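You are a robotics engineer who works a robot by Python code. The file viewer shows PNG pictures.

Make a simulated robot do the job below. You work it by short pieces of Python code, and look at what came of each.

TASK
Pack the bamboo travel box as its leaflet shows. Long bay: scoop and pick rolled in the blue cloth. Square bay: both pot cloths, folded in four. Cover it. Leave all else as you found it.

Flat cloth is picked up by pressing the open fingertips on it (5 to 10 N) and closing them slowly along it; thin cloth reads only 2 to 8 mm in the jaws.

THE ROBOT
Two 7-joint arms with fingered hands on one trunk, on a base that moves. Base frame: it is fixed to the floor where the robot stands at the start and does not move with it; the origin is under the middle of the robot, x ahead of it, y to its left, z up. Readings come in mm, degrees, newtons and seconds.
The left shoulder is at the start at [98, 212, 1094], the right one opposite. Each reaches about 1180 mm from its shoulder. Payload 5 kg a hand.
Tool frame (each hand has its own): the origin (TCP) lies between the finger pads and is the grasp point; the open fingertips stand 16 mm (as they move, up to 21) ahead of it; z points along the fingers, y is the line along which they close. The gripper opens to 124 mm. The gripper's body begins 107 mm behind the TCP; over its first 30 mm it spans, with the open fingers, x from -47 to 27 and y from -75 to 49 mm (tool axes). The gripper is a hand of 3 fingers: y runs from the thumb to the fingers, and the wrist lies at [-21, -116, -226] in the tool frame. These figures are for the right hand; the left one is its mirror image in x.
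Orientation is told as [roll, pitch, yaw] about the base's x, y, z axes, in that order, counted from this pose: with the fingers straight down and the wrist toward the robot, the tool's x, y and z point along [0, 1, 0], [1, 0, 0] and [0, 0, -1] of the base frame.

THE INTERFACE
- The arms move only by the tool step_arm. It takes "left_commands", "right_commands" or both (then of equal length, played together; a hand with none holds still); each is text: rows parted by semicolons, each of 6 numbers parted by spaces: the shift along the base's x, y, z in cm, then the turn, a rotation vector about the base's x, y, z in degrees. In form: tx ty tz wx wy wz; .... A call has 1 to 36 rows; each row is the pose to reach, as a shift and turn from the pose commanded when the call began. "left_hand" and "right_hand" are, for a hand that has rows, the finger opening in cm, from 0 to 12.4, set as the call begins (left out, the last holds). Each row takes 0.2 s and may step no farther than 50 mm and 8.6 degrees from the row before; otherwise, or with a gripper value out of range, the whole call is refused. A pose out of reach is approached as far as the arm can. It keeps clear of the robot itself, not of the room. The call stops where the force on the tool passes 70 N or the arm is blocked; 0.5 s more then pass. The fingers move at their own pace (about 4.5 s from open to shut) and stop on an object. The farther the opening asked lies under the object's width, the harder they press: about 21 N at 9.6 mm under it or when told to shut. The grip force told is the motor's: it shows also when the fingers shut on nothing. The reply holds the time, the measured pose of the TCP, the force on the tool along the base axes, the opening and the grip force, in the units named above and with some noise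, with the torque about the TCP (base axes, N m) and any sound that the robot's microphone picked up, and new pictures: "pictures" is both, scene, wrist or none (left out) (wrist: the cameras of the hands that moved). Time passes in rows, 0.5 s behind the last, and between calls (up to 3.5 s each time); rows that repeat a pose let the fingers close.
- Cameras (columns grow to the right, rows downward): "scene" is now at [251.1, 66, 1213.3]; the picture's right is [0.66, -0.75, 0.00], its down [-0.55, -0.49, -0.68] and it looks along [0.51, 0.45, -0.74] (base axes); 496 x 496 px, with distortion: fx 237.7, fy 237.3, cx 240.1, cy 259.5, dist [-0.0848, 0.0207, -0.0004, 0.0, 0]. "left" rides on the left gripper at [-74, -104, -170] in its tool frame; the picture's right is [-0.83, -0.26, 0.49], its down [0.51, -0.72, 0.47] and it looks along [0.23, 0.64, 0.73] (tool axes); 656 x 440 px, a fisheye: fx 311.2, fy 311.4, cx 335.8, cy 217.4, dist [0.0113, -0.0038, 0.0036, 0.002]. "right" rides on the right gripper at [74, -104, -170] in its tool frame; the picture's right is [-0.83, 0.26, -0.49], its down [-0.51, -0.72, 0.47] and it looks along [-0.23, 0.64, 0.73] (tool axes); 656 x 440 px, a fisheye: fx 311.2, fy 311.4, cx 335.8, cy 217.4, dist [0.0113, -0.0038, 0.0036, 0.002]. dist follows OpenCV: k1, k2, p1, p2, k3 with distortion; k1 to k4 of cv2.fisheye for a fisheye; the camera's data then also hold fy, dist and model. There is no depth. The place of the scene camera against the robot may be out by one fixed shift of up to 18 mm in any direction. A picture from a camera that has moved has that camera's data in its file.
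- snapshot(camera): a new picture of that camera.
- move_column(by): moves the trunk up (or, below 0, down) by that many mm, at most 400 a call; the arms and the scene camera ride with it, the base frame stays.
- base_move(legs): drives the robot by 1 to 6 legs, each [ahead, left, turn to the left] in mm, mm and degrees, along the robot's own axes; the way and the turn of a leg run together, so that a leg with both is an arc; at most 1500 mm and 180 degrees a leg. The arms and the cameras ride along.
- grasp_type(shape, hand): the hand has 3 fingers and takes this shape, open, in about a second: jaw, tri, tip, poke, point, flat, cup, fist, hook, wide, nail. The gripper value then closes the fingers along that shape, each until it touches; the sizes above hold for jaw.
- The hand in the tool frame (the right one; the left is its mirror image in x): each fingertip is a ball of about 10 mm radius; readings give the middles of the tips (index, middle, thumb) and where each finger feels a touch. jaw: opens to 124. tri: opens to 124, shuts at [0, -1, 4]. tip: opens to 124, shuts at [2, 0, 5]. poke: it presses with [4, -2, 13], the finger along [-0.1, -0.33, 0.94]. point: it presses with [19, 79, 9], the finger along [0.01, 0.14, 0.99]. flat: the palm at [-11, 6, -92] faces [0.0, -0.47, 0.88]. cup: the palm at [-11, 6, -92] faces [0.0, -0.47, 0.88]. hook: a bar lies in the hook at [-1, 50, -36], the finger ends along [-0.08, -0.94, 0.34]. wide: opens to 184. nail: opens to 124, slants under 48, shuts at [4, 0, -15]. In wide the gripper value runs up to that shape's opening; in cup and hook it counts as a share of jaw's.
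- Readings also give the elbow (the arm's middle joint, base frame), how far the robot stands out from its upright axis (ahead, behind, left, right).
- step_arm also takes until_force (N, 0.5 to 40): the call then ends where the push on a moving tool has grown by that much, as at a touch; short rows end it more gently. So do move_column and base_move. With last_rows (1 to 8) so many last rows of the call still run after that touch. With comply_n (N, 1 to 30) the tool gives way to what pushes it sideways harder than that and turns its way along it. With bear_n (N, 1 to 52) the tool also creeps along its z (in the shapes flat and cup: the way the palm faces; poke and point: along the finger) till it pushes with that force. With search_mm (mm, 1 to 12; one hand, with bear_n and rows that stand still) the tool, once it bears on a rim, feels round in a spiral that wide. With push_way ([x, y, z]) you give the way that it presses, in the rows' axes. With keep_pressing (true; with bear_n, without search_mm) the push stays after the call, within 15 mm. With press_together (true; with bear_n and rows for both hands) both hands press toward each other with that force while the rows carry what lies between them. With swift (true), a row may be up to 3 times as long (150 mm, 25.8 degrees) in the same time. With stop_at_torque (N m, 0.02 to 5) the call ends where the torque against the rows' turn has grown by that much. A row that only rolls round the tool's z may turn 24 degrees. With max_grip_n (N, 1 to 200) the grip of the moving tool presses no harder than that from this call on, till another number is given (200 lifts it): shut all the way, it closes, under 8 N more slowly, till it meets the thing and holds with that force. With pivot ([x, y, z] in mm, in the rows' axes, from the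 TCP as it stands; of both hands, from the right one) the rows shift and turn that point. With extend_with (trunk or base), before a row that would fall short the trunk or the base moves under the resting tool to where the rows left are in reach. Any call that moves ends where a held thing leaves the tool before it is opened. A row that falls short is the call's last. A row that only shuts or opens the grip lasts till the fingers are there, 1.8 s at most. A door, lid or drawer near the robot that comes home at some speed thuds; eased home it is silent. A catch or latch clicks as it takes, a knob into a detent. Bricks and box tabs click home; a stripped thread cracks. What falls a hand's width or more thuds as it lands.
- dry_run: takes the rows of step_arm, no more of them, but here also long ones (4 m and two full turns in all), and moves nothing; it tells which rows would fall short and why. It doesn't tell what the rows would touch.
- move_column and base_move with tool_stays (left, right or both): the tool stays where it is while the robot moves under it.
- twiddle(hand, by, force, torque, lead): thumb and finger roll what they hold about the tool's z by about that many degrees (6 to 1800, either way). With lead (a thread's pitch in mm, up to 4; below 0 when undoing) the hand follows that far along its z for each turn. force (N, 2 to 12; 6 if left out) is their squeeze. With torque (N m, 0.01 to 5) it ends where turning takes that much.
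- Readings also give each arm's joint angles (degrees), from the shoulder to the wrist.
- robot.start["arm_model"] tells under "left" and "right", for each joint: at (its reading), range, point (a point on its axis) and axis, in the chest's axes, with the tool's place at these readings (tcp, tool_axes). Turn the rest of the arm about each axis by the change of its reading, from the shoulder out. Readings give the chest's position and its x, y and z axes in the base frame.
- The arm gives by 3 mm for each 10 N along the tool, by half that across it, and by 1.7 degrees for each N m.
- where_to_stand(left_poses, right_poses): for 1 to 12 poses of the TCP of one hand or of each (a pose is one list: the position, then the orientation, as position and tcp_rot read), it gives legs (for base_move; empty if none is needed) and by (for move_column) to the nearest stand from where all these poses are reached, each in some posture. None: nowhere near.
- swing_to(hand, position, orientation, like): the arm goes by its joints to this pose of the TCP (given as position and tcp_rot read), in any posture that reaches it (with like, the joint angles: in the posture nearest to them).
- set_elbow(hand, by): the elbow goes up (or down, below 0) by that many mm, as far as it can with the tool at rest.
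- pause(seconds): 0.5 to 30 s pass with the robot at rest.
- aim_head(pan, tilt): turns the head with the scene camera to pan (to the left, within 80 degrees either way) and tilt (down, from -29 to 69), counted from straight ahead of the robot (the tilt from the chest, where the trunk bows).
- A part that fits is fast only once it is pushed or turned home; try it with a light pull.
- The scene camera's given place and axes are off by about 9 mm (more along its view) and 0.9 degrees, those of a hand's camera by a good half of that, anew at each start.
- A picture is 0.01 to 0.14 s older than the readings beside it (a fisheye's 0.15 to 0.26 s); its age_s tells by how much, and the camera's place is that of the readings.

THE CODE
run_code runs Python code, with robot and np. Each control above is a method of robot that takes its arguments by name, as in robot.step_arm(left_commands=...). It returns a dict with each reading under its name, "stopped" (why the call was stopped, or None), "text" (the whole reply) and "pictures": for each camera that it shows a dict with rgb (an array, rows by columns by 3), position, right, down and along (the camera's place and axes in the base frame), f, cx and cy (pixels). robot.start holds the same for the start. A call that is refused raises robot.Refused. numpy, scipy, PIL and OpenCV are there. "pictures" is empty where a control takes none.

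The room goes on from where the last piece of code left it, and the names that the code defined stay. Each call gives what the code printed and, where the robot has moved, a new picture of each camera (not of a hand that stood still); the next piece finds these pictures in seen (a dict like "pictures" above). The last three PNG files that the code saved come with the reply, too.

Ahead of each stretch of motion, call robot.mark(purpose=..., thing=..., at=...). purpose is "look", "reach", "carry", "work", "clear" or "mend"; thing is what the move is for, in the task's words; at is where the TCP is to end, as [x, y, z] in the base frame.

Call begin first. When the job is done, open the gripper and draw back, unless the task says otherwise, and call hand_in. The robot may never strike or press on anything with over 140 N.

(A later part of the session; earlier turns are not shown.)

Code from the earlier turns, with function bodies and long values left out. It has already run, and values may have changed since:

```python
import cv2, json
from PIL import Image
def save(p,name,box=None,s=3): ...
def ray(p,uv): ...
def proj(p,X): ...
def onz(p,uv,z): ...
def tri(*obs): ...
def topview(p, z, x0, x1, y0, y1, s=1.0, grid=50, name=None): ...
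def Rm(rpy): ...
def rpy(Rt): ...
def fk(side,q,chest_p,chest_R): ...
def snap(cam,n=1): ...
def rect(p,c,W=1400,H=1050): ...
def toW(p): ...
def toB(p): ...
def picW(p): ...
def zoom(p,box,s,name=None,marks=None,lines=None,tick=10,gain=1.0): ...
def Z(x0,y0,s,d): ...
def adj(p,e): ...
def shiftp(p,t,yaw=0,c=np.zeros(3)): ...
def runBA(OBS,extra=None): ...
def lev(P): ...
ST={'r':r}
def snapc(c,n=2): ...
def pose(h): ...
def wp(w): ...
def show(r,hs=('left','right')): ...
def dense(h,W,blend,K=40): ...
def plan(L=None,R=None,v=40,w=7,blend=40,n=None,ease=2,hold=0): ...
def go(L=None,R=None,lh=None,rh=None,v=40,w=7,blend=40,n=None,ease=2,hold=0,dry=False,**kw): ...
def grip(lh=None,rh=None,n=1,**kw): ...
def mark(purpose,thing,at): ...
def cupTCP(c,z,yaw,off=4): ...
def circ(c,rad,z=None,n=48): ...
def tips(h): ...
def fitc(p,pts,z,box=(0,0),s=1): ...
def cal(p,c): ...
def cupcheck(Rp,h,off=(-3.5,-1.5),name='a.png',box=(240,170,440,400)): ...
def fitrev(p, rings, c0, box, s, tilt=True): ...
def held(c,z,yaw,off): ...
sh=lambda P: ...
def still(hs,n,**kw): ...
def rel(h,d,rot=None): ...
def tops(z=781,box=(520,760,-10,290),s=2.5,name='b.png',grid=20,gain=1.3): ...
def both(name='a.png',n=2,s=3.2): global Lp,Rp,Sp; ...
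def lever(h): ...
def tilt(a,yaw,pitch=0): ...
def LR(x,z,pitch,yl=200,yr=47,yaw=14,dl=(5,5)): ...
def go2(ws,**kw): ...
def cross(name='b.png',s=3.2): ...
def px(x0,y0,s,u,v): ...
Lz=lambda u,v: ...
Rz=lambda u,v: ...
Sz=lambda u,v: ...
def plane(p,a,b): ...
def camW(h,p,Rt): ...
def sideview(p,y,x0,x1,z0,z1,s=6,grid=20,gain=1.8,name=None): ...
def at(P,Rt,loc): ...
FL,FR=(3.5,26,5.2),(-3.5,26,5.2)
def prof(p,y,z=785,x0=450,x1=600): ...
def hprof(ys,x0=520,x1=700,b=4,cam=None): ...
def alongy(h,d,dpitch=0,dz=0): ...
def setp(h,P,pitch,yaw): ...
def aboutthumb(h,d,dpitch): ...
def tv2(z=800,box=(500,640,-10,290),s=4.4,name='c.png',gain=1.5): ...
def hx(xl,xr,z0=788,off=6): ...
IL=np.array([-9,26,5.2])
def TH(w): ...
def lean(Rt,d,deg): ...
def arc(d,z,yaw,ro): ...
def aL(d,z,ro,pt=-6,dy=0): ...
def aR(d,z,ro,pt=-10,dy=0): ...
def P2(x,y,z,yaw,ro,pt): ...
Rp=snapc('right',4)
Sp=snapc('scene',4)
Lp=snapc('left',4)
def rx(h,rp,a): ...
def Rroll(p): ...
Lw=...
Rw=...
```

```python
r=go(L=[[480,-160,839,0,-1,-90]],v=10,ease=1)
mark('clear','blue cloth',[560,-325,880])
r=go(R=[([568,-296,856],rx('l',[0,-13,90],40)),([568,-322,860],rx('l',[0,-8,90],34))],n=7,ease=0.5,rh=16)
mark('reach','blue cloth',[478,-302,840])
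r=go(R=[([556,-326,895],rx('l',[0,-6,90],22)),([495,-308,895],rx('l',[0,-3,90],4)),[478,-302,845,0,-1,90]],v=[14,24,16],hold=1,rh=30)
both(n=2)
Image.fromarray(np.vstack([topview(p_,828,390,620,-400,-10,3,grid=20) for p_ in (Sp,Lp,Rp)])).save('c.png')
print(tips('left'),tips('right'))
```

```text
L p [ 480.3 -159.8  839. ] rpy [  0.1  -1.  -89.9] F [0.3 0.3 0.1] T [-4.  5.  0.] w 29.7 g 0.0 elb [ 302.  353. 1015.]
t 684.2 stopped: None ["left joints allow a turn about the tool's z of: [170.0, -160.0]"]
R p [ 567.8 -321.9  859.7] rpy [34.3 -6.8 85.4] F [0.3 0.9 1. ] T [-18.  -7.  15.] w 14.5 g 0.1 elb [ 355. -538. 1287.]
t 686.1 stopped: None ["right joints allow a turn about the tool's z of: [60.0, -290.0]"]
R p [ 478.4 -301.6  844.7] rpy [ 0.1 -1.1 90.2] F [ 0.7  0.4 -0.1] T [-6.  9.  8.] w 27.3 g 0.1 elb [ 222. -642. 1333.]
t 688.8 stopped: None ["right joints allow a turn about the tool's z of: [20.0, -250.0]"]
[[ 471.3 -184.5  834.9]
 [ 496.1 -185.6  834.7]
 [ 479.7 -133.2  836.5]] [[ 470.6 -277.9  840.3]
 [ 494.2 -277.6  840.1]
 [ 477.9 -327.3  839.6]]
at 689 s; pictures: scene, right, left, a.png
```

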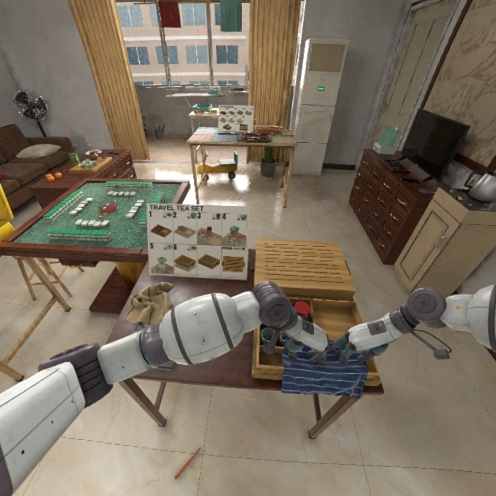

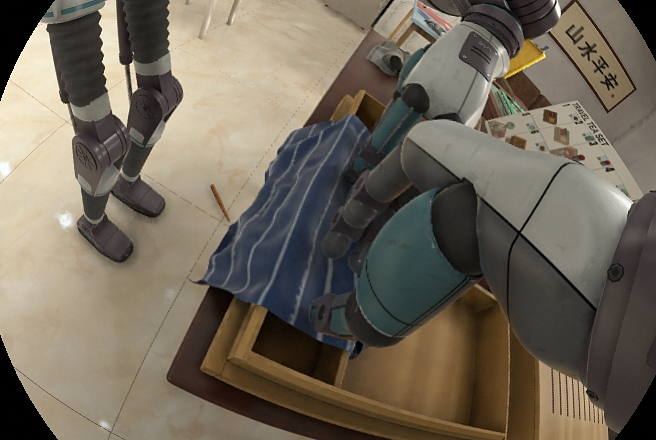

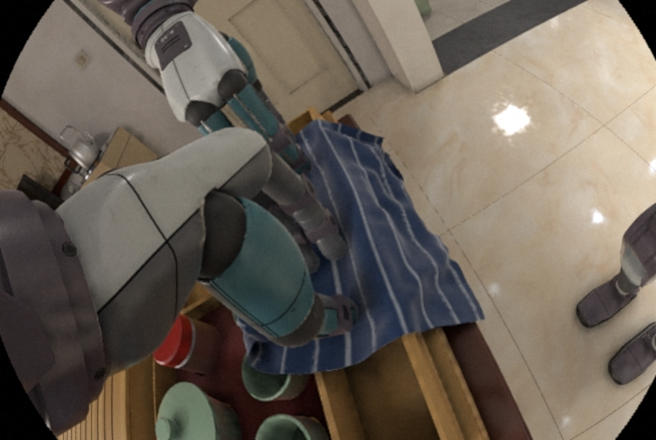

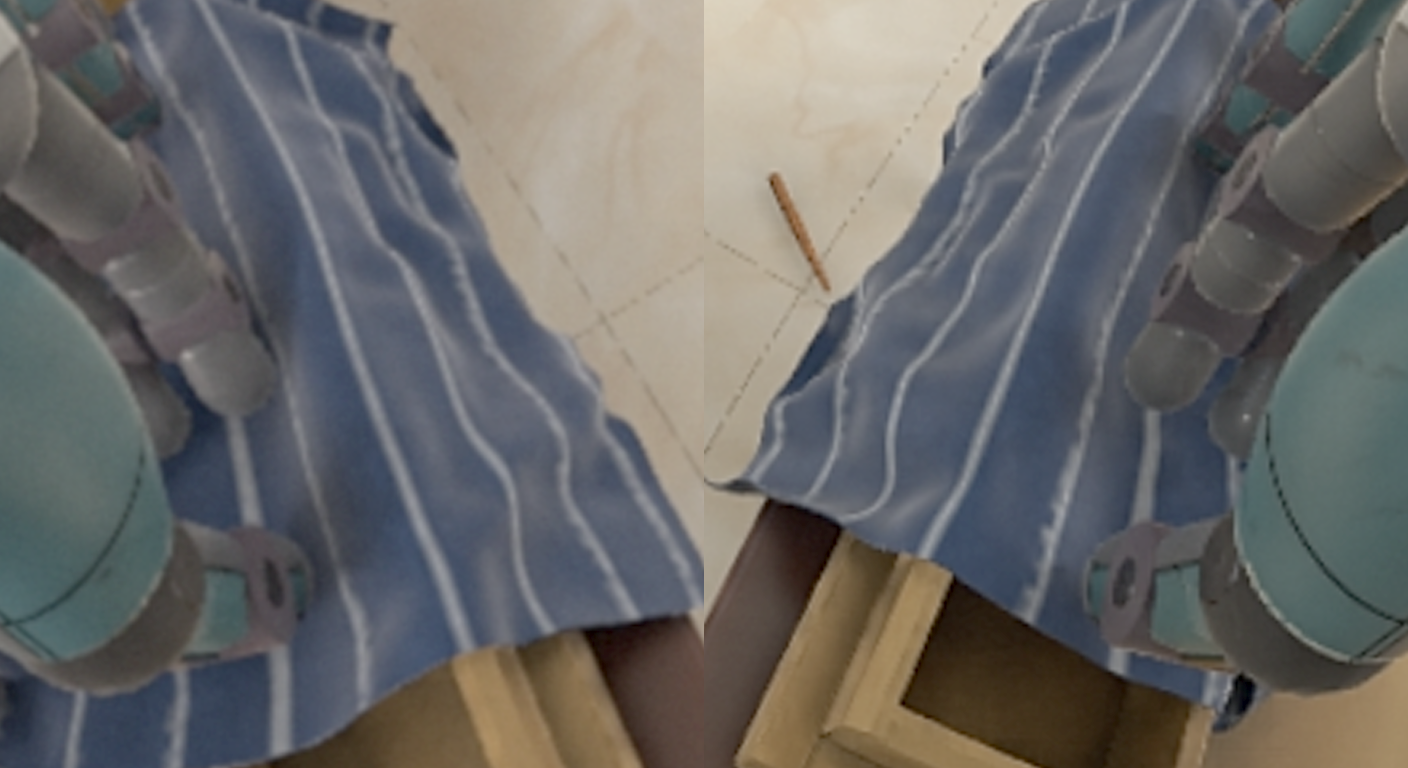

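```python
both('a.png',2)
print(pose('left'),pose('right'))
```

```text
(array([ 479.7, -159.6,  839.5]), array([[ 1., -0., -0.],
       [-0., -1., -0.],
       [-0.,  0., -1.]])) (array([ 478.4, -301.6,  844.7]), array([[-1., -0., -0.],
       [-0.,  1.,  0.],
       [ 0.,  0., -1.]]))
at 689 s; pictures: a.png
```

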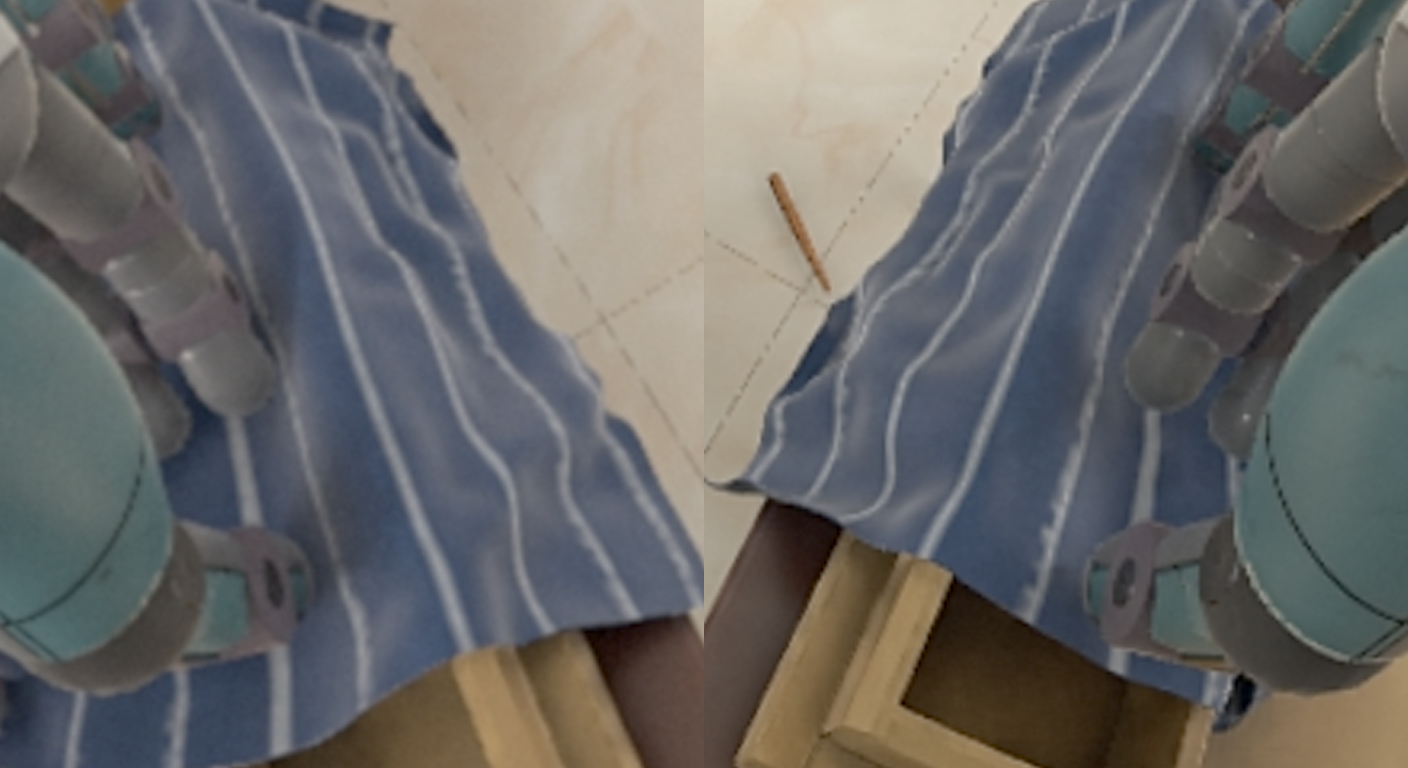

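```python
Image.fromarray(np.vstack([cv2.resize(Lp['rgb'],None,fx=1.6,fy=1.6,interpolation=cv2.INTER_CUBIC),cv2.resize(Rp['rgb'],None,fx=1.6,fy=1.6,interpolation=cv2.INTER_CUBIC)])).save('a.png')
zoom(Sp,(60,150,460,496),3,'b.png',tick=0,gain=1.3)
print(FL,FR,IL)
print(ST['r']['text'])
```

```text
(3.5, 26, 5.2) (-3.5, 26, 5.2) [-9.  26.   5.2]
time_s: 688.8
left_position: [566.9, 735.3, 839.5]
left_tcp_rot: [-0.1, -1.0, -168.4]
left_wrist_force: [0.3, -0.1, -0.1]
left_ft_torque: [0.03, 0.06, 0.0]
left_gripper_width: 29.7
left_gripper_force: 0.1
left_shape: jaw
left_fingertips: [[-8.3, 24.9, 5.0], [16.5, 25.9, 5.2], [-0.1, -26.4, 2.5]]
left_joint angles: [47.2, 21.3, -65.4, 102.9, 59.2, -64.5, -25.8]
left_elbow: [1033.9, 1011.9, 1018.0]
right_position: [427.6, 707.5, 844.7]
right_tcp_rot: [0.1, -1.1, 12.0]
right_wrist_force: [0.5, -0.6, -0.1]
right_ft_torque: [0.08, 0.08, 0.08]
right_gripper_width: 27.3
right_gripper_force: 0.1
right_shape: jaw
right_fingertips: [[7.7, 23.6, 4.9], [-15.9, 23.9, 5.0], [0.6, -25.8, 4.6]]
right_joint angles: [94.7, 67.3, -123.8, 106.1, -55.4, 36.4, 98.0]
right_elbow: [41.9, 888.9, 1332.8]
right joints allow a turn about the tool's z of: [20.0, -250.0]
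trunk travel left (down, up): [-553.0, 11.0]
robot x, y, heading: [625.0, 1237.5, -78.3]
stands out: [560.0, 260.0, 440.0, 730.0]
chest position: [622.5, 1244.5, 1373.3]
chest axes: [[0.2018, -0.966, -0.1617], [0.9789, 0.2045, 0.0], [0.0331, -0.1582, 0.9868]]
head pan, tilt: [5.0, 41.9]
at 689 s; pictures: a.png, b.png
```

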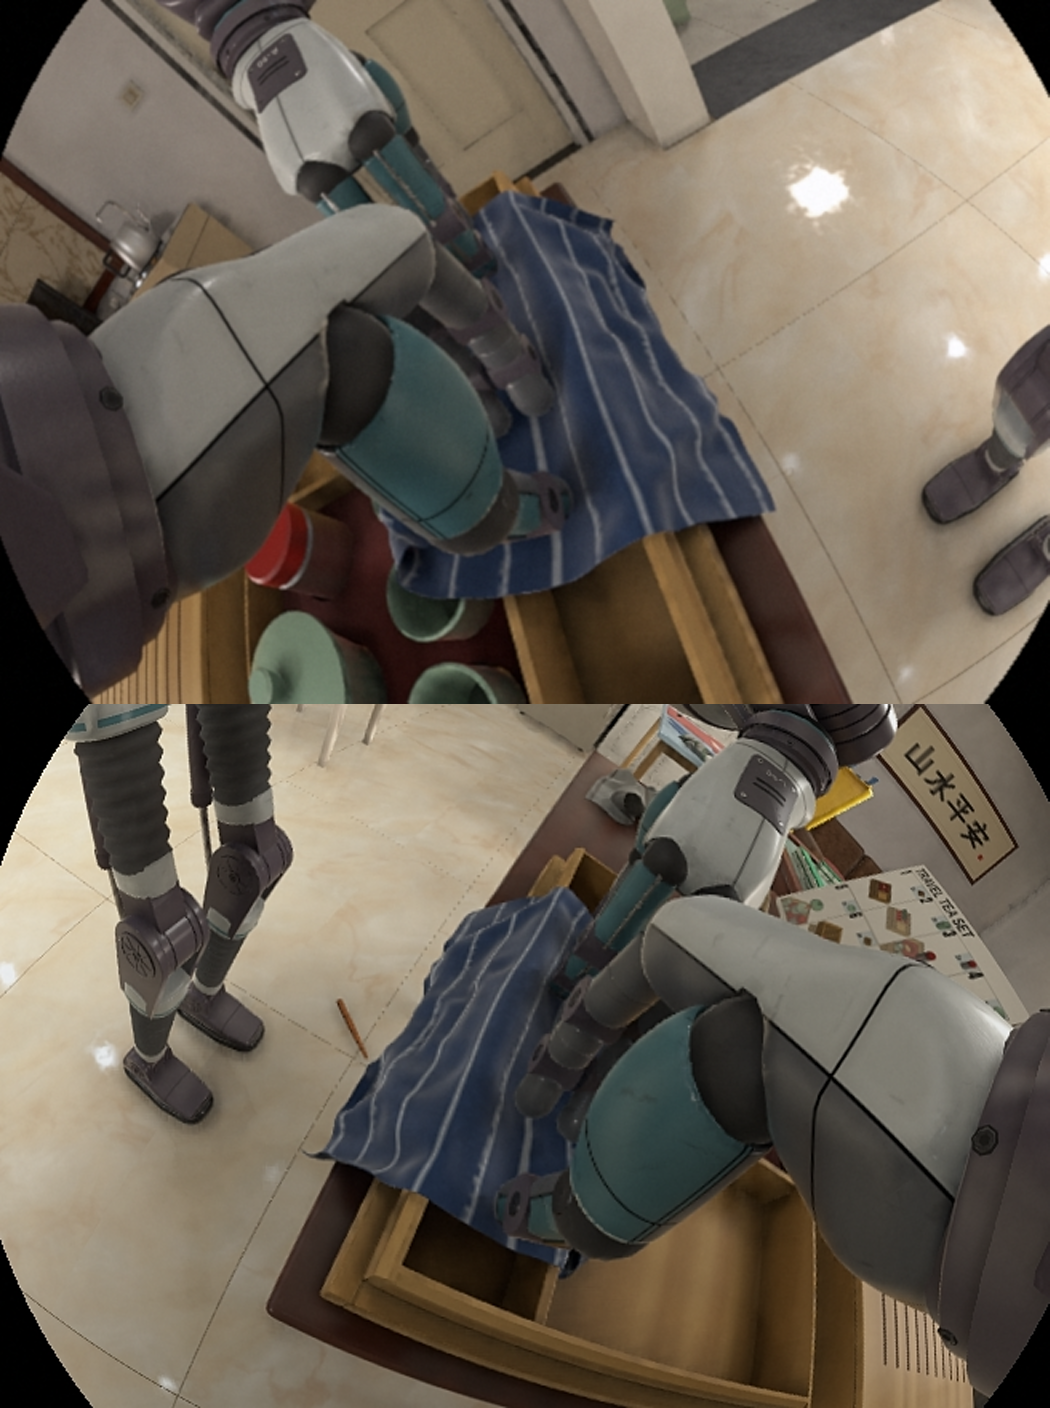

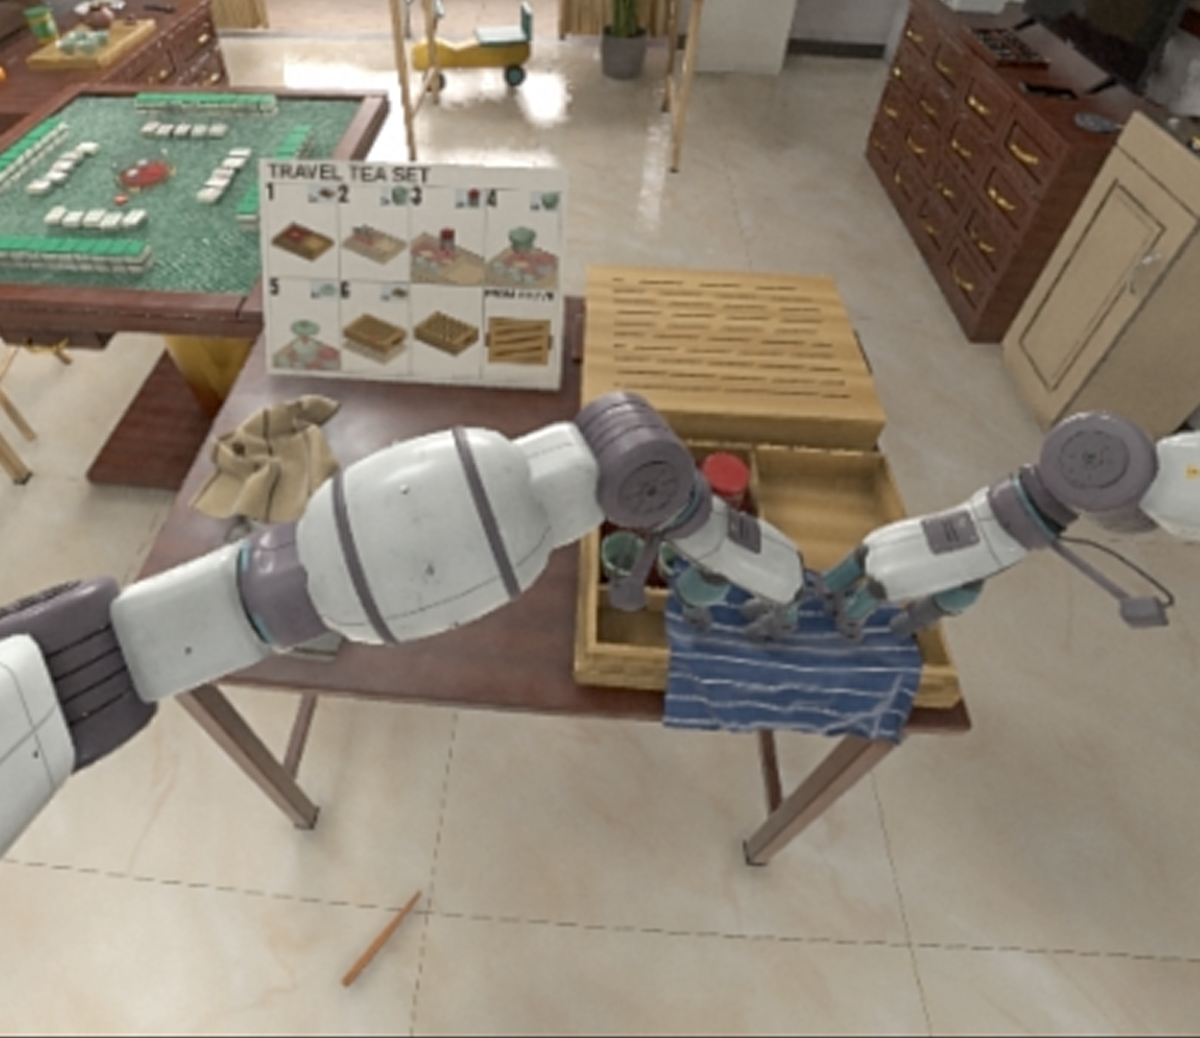

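```python
im1=topview(Lp,829,400,560,-150,10,4.5,grid=20); im2=topview(Rp,827,400,560,-420,-260,4.5,grid=20)
Image.fromarray((255*(np.hstack([im1,im2])/255.)**(1/1.5)).astype(np.uint8)).save('a.png')
print(tips('left'),tips('right'))
```

```text
[[ 471.3 -184.5  834.9]
 [ 496.1 -185.6  834.7]
 [ 479.7 -133.2  836.5]] [[ 470.6 -277.9  840.3]
 [ 494.2 -277.6  840.1]
 [ 477.9 -327.3  839.6]]
at 689 s; pictures: a.png
```

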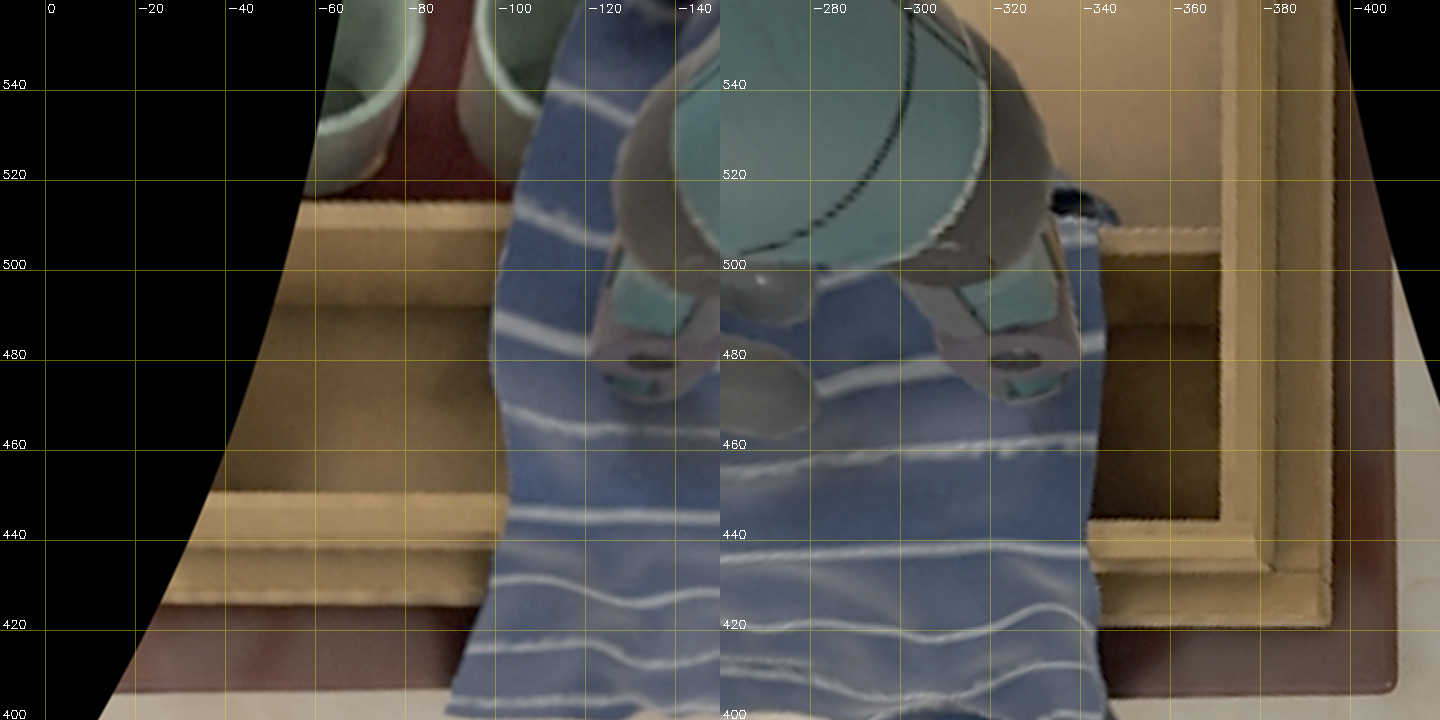

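```python
mark('work','blue cloth',[473,-230,808])
r=go(L=[[476,-159,832,0,-1,-90],[476,-159,812,0,-1,-90]],R=[[470.5,-302,832,0,-1,90],[470.5,-302,807,0,-1,90]],n=9,ease=1,blend=5,until_force=4)
both('a.png',2)
zoom(Sp,(230,300,420,420),6,'b.png',tick=0,gain=1.3)
```

```text
L p [ 476.6 -159.2  812.1] rpy [ -0.1  -1.  -90.2] F [0.3 0.4 0.1] T [-6.  5. -2.] w 29.7 g 0.1 elb [ 295.  353. 1010.]
R p [ 470.2 -301.5  807. ] rpy [ 0.1 -1.2 90.3] F [0.3 0.4 0. ] T [-6.  3.  5.] w 27.3 g 0.1 elb [ 230. -637. 1315.]
t 691.1 stopped: None ["left joints allow a turn about the tool's z of: [170.0, -160.0]", "right joints allow a turn about the tool's z of: [20.0, -240.0]"]
at 691 s; pictures: scene, right, left, a.png, b.png
```

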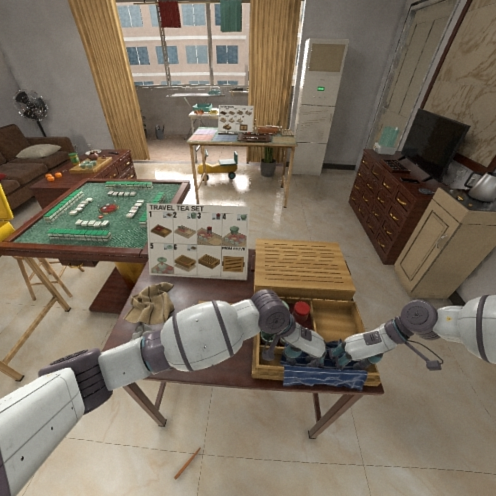

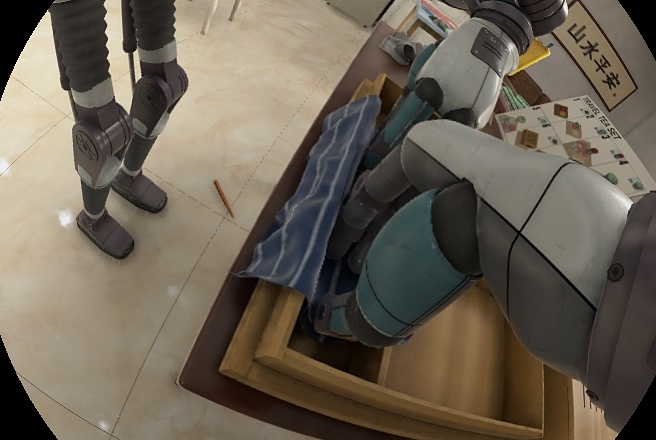

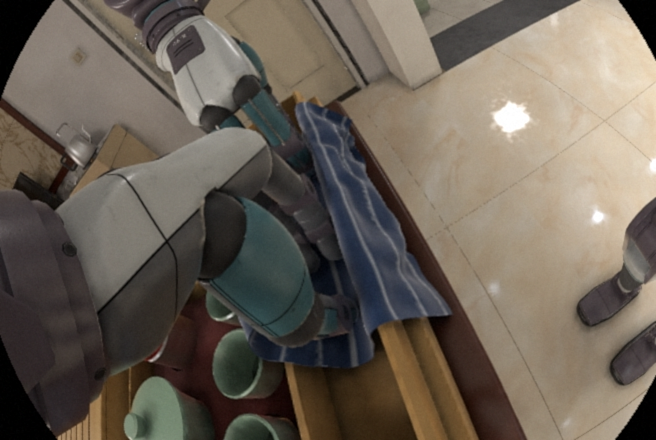

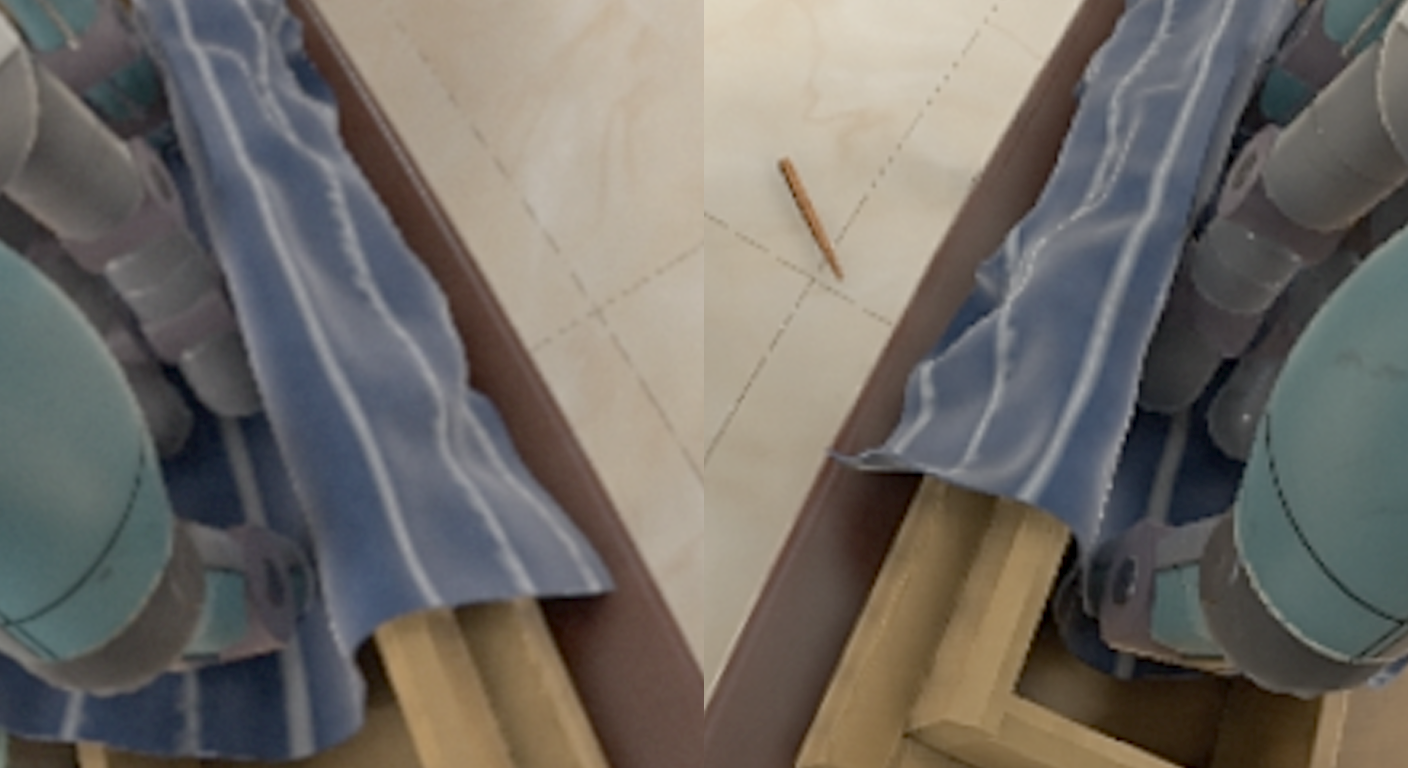

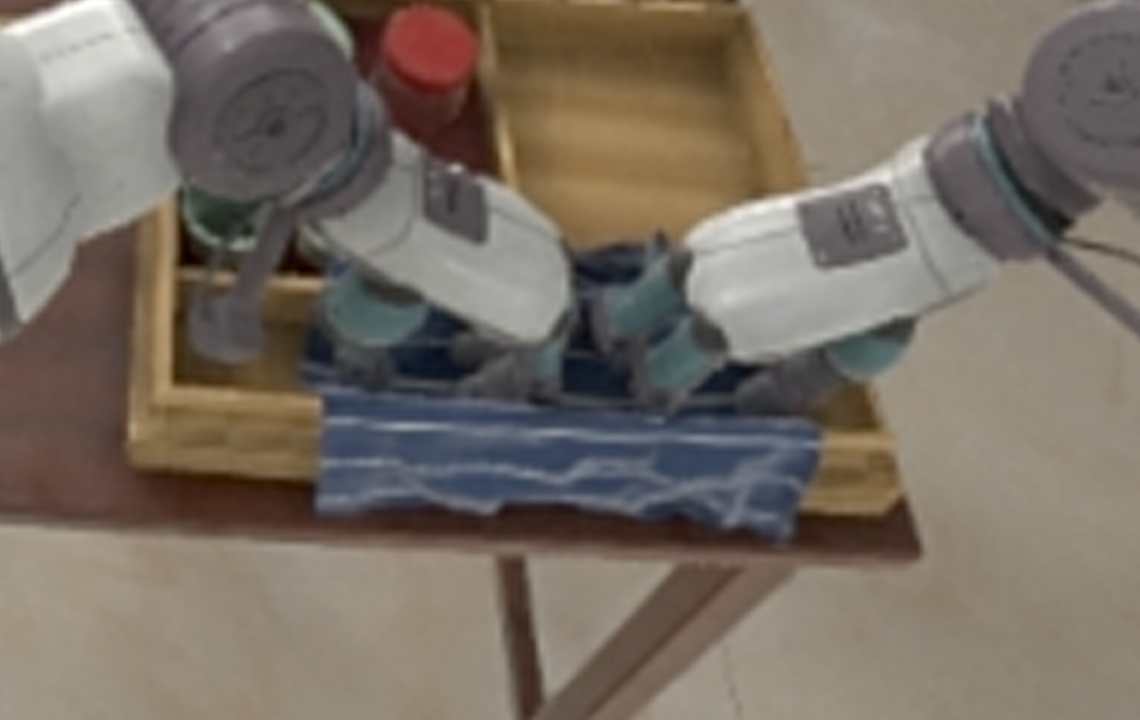

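```python
mark('reach','scoop',[640,130,900])
wp=[[476,-159,870,0,-1,-90],[500,-90,925,0,0,-70],[590,60,935,0,0,-25],[640,130,900,0,0,0]]
go(L=wp,dry=True)
r=go(L=wp,v=40,w=7.5,lh=50)
both('a.png',2)
zoom(Sp,(130,250,420,420),4.5,'b.png',tick=0,gain=1.3)
Image.fromarray((255*(topview(Lp,785,560,760,0,280,4.5,grid=20)/255.)**(1/1.4)).astype(np.uint8)).save('c.png')
```

```text
Traceback (most recent call last):
  File "code254", line 3, in <module>
    go(L=wp,dry=True)
    ~~^^^^^^^^^^^^^^^
  File "code13", line 62, in go
    a=plan(L,R,v,w,blend,n,ease,hold)
  File "code13", line 37, in plan
    D={h:dense(h,W,blend) for h,W in (('left',L),('right',R)) if W}
         ~~~~~^^^^^^^^^^^
  File "code13", line 23, in dense
    W=[pose(h)]+[wp(w) for w in W]; n=len(W)-1
                 ~~^^^
TypeError: 'list' object is not callable
at 691 s; pictures: none, as the robot has not moved
```

```python
def wp(w):
    if len(w)==2: return np.array(w[0],float),np.array(w[1])
    return np.array(w[:3],float),Rm(list(w[3:6]))
WL=[[476,-159,870,0,-1,-90],[500,-90,925,0,0,-70],[590,60,935,0,0,-25],[640,130,900,0,0,0]]
d=robot.dry_run(**plan(WL,None,40,7.5))['text']; print(d)
mark('reach','scoop',[640,130,900])
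r=go(L=WL,v=40,w=7.5,lh=50)
both('a.png',2)
zoom(Sp,(130,250,420,420),4.5,'b.png',tick=0,gain=1.3)
Image.fromarray((255*(topview(Lp,785,560,760,0,280,4.5,grid=20)/255.)**(1/1.4)).astype(np.uint8)).save('c.png')
```

```text
every row is in reach
left fingertips at the last pose, as now bent (base frame): [[880.0, 612.0, 895.0], [904.0, 617.0, 895.0], [878.0, 663.0, 897.0]]
L p [639.3 129.6 900.1] rpy [-0.1 -0.2  0.3] F [ 0.4  0.  -0.1] T [-1.  4.  0.] w 49.0 g 0.0 elb [ 223.  457. 1015.]
t 694.8 stopped: None ["left joints allow a turn about the tool's z of: [230.0, -50.0]"]
at 695 s; pictures: scene, left, a.png, b.png, c.png
```

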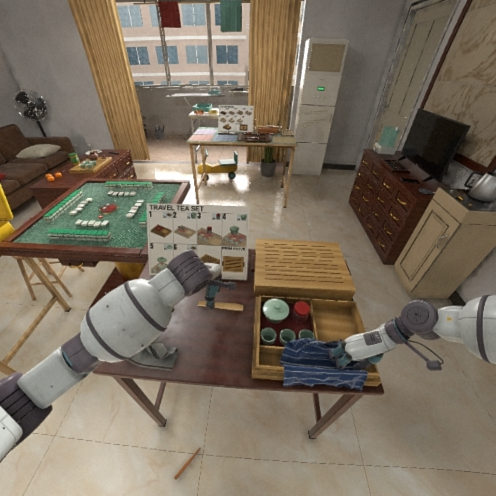

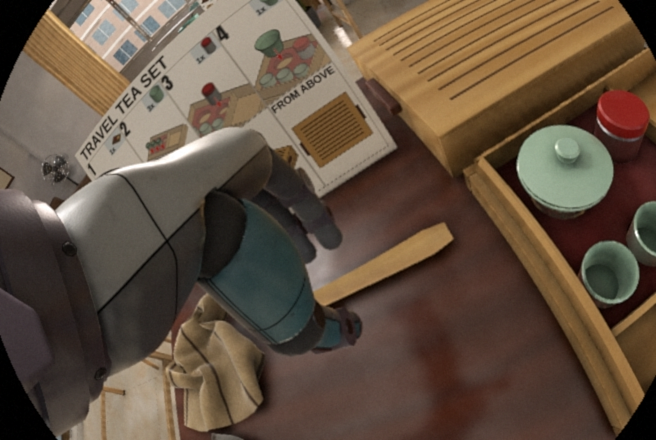

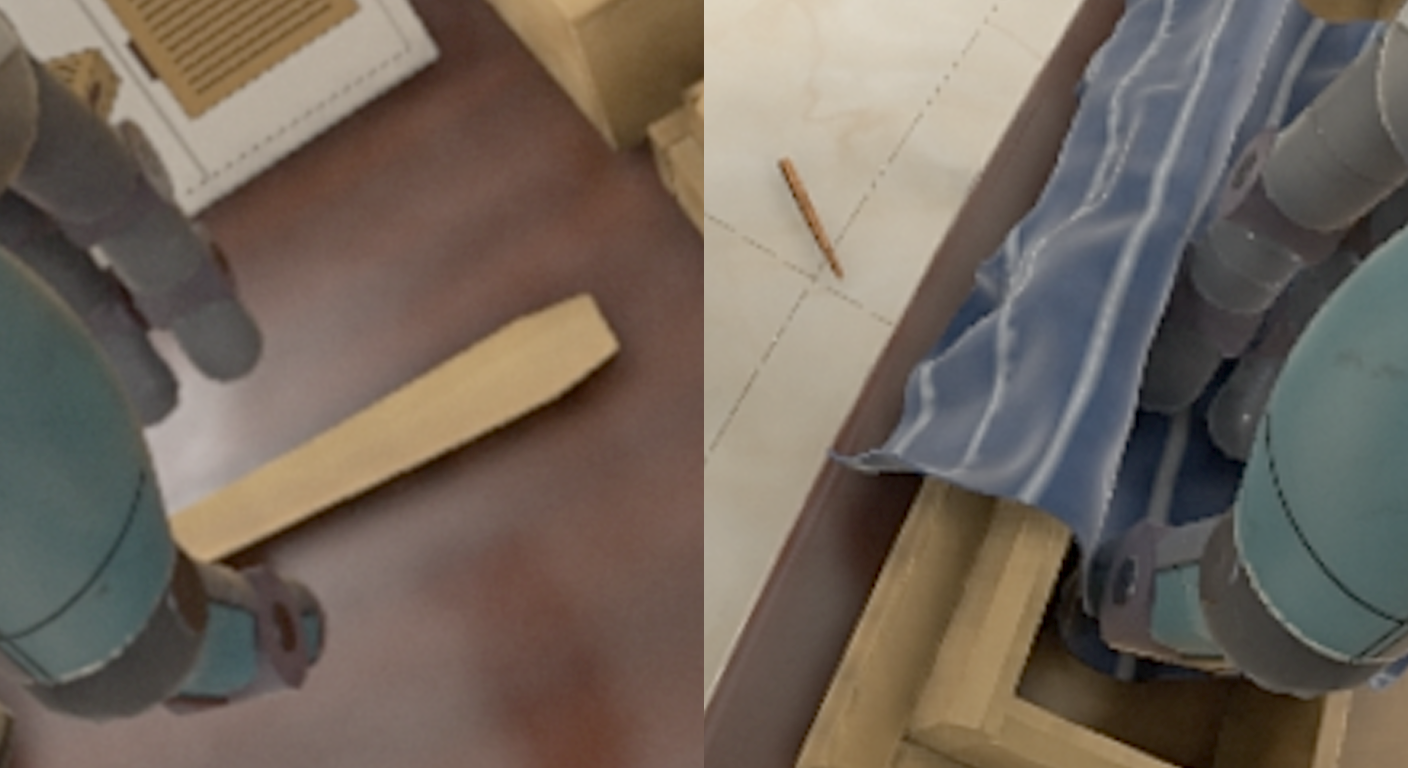

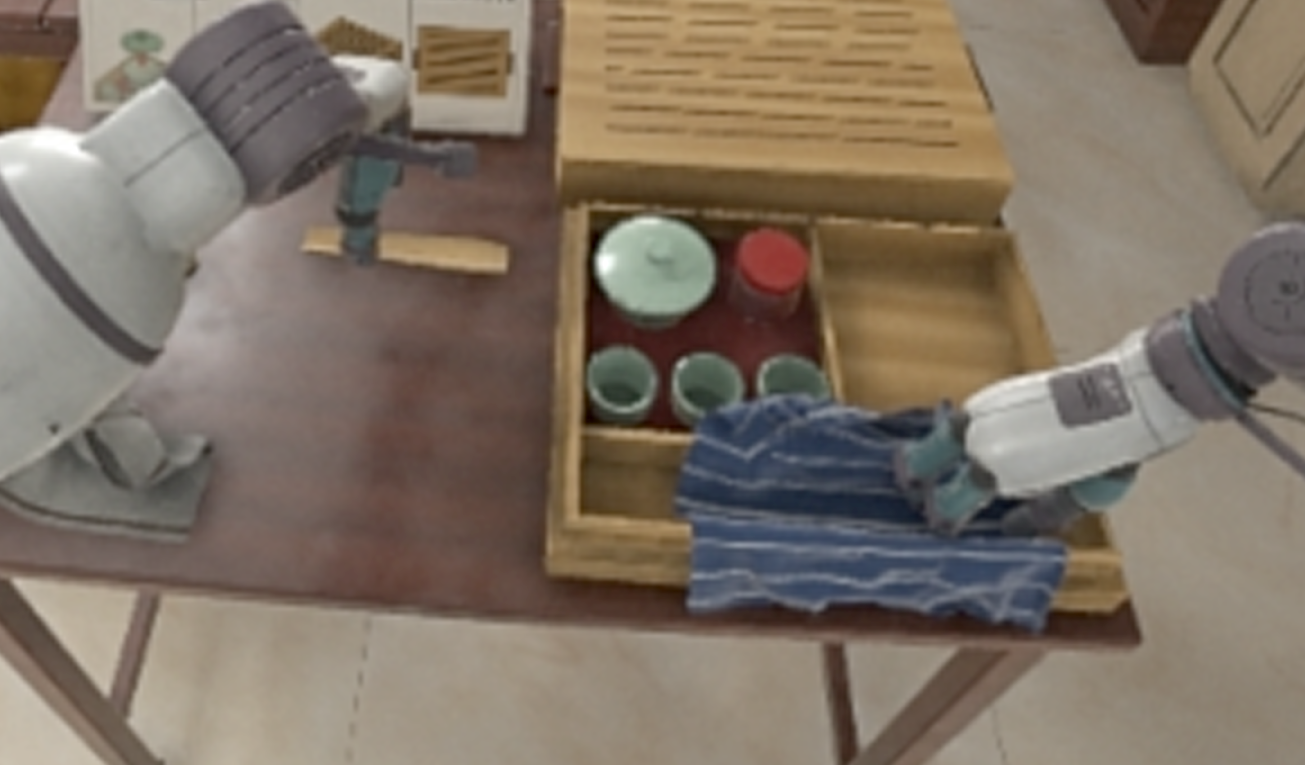

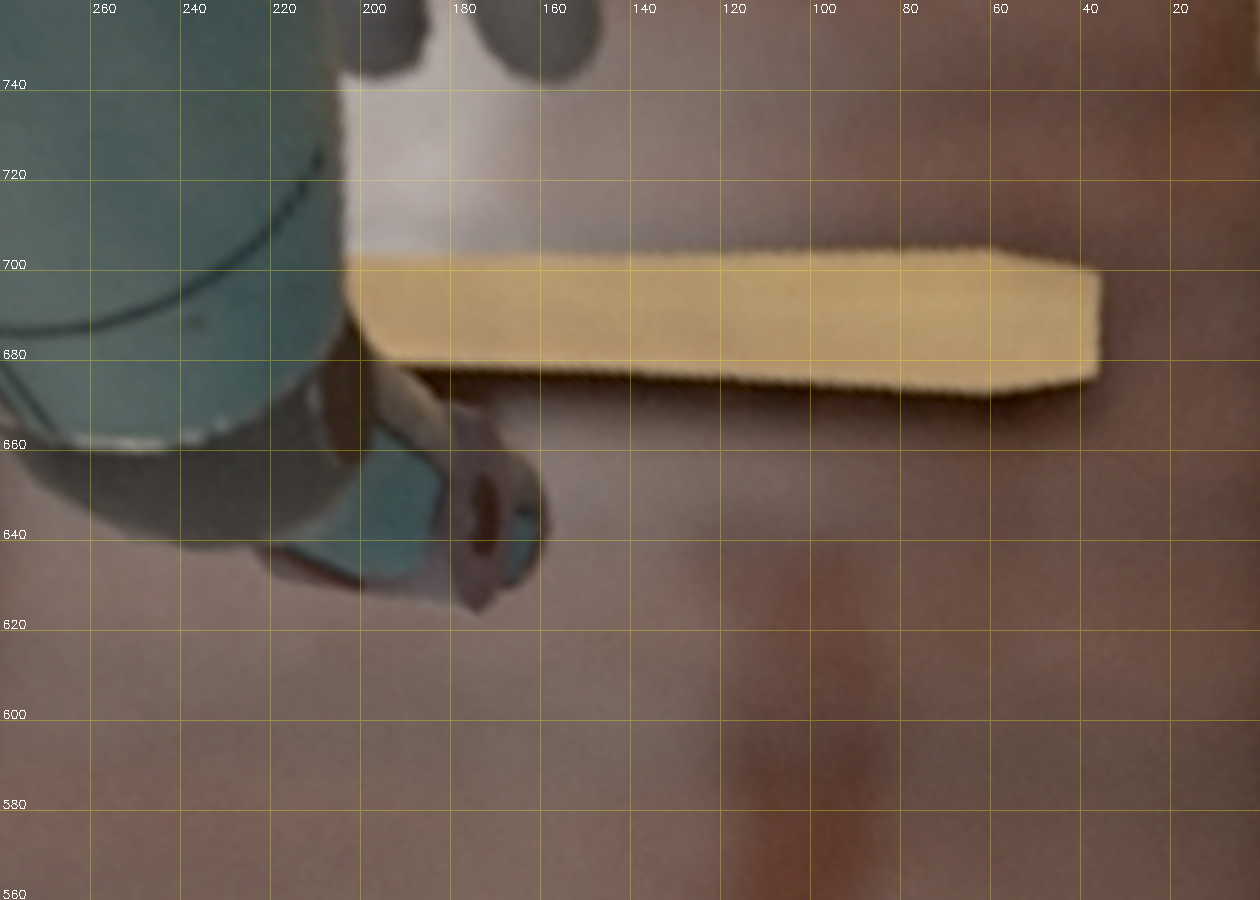

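```python
a=zoom(Sp,(190,292,250,320),20,tick=5,gain=1.2); b=zoom(Lp,(310,210,460,315),8,tick=10,gain=1.2)
Image.fromarray(np.vstack([a,b])).save('a.png')
```

```text
at 695 s; pictures: a.png
```

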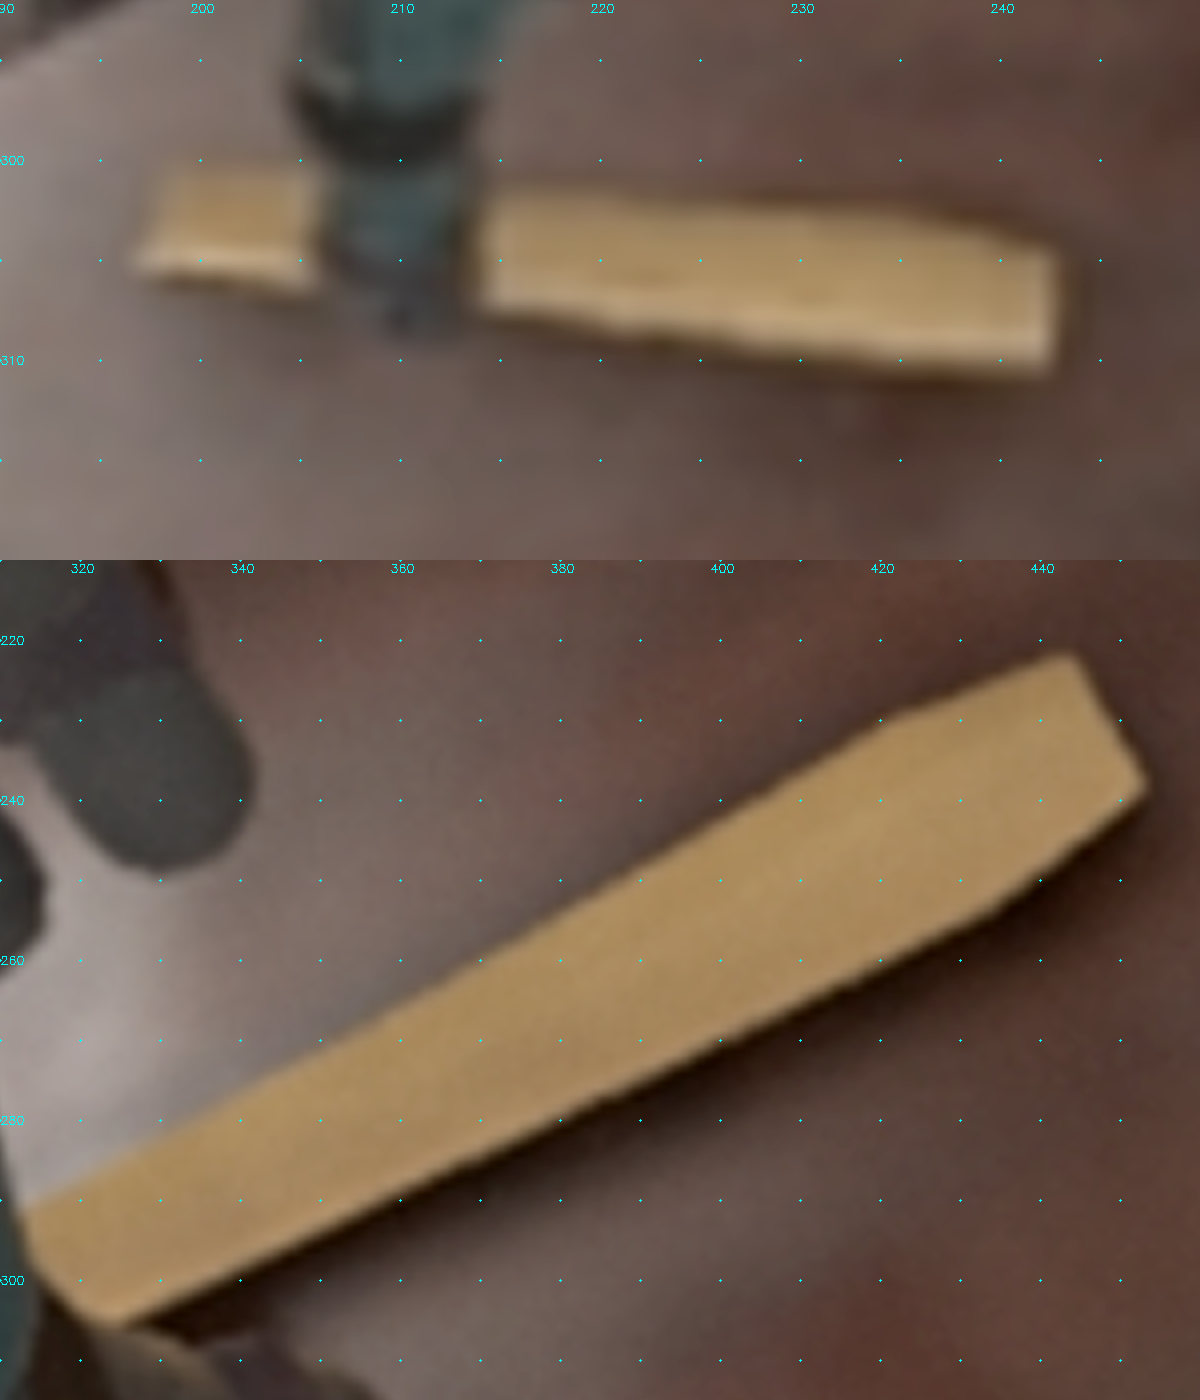

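```python
print(tri((Sp,(242.7,310.7)),(Lp,(453.5,238.5))), tri((Sp,(243,304.6)),(Lp,(444,221.5))))
for z in (790,795):
    print(z,onz(Sp,[(197,305.6),(197.8,301),(242.7,310.7),(243,304.6)],z))
    print(onz(Lp,[(453.5,238.5),(444,221.5),(434,254),(422,229.5),(360,288),(360,266),(325,306),(320,287)],z))
```

```text
(array([690.9,  34. , 756.9]), array([0.4, 0.4])) (array([704.7,  34.3, 776.8]), array([0.8, 0.8]))
790 [[676.7 204.8 790. ]
 [698.4 206.1 790. ]
 [667.4  32.5 790. ]
 [695.3  33.2 790. ]]
[[673.9  36.6 790. ]
 [696.4  35.8 790. ]
 [669.9  61.1 790. ]
 [701.6  59.9 790. ]
 [676.4 145.4 790. ]
 [700.2 137.  790. ]
 [676.3 190.1 790. ]
 [700.8 189.7 790. ]]
795 [[673.1 203.4 795. ]
 [694.6 204.8 795. ]
 [663.8  32.3 795. ]
 [691.5  33.  795. ]]
[[671.4  36.9 795. ]
 [693.5  36.1 795. ]
 [667.4  61.  795. ]
 [698.6  59.8 795. ]
 [673.8 143.8 795. ]
 [697.2 135.5 795. ]
 [673.7 187.7 795. ]
 [697.8 187.3 795. ]]
at 695 s; pictures: none, as the robot has not moved
```

```python
mark('reach','scoop',[685,128,802])
r=go(L=[[683,128,840,0,-1,-1],[685,128,802.5,0,-1,-1]],v=[30,14],lh=42)
r=grip(lh=0,n=2,max_grip_n=8)
both('a.png',2)
```

```text
L p [684.8 127.8 802.5] rpy [ 0.2 -0.8 -1. ] F [ 0.2  0.3 -0.1] T [-6.  3. -2.] w 41.5 g 0.1 elb [223. 430. 999.]
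t 696.7 stopped: None ["left joints allow a turn about the tool's z of: [210.0, -130.0]"]
L p [684.7 127.9 802.7] rpy [ 0.2 -0.8 -1. ] F [-0.1  0.1  1.7] T [-3.  3.  1.] w 20.7 g 7.7 elb [223. 430. 999.]
t 698.4 stopped: None ['left_touch: [[-9.2, 11.9, 8.2], [16.0, 11.5, 7.4], [-0.4, -14.0, 6.8]]', "left joints allow a turn about the tool's z of: [210.0, -130.0]"]
at 698 s; pictures: scene, left, a.png
```

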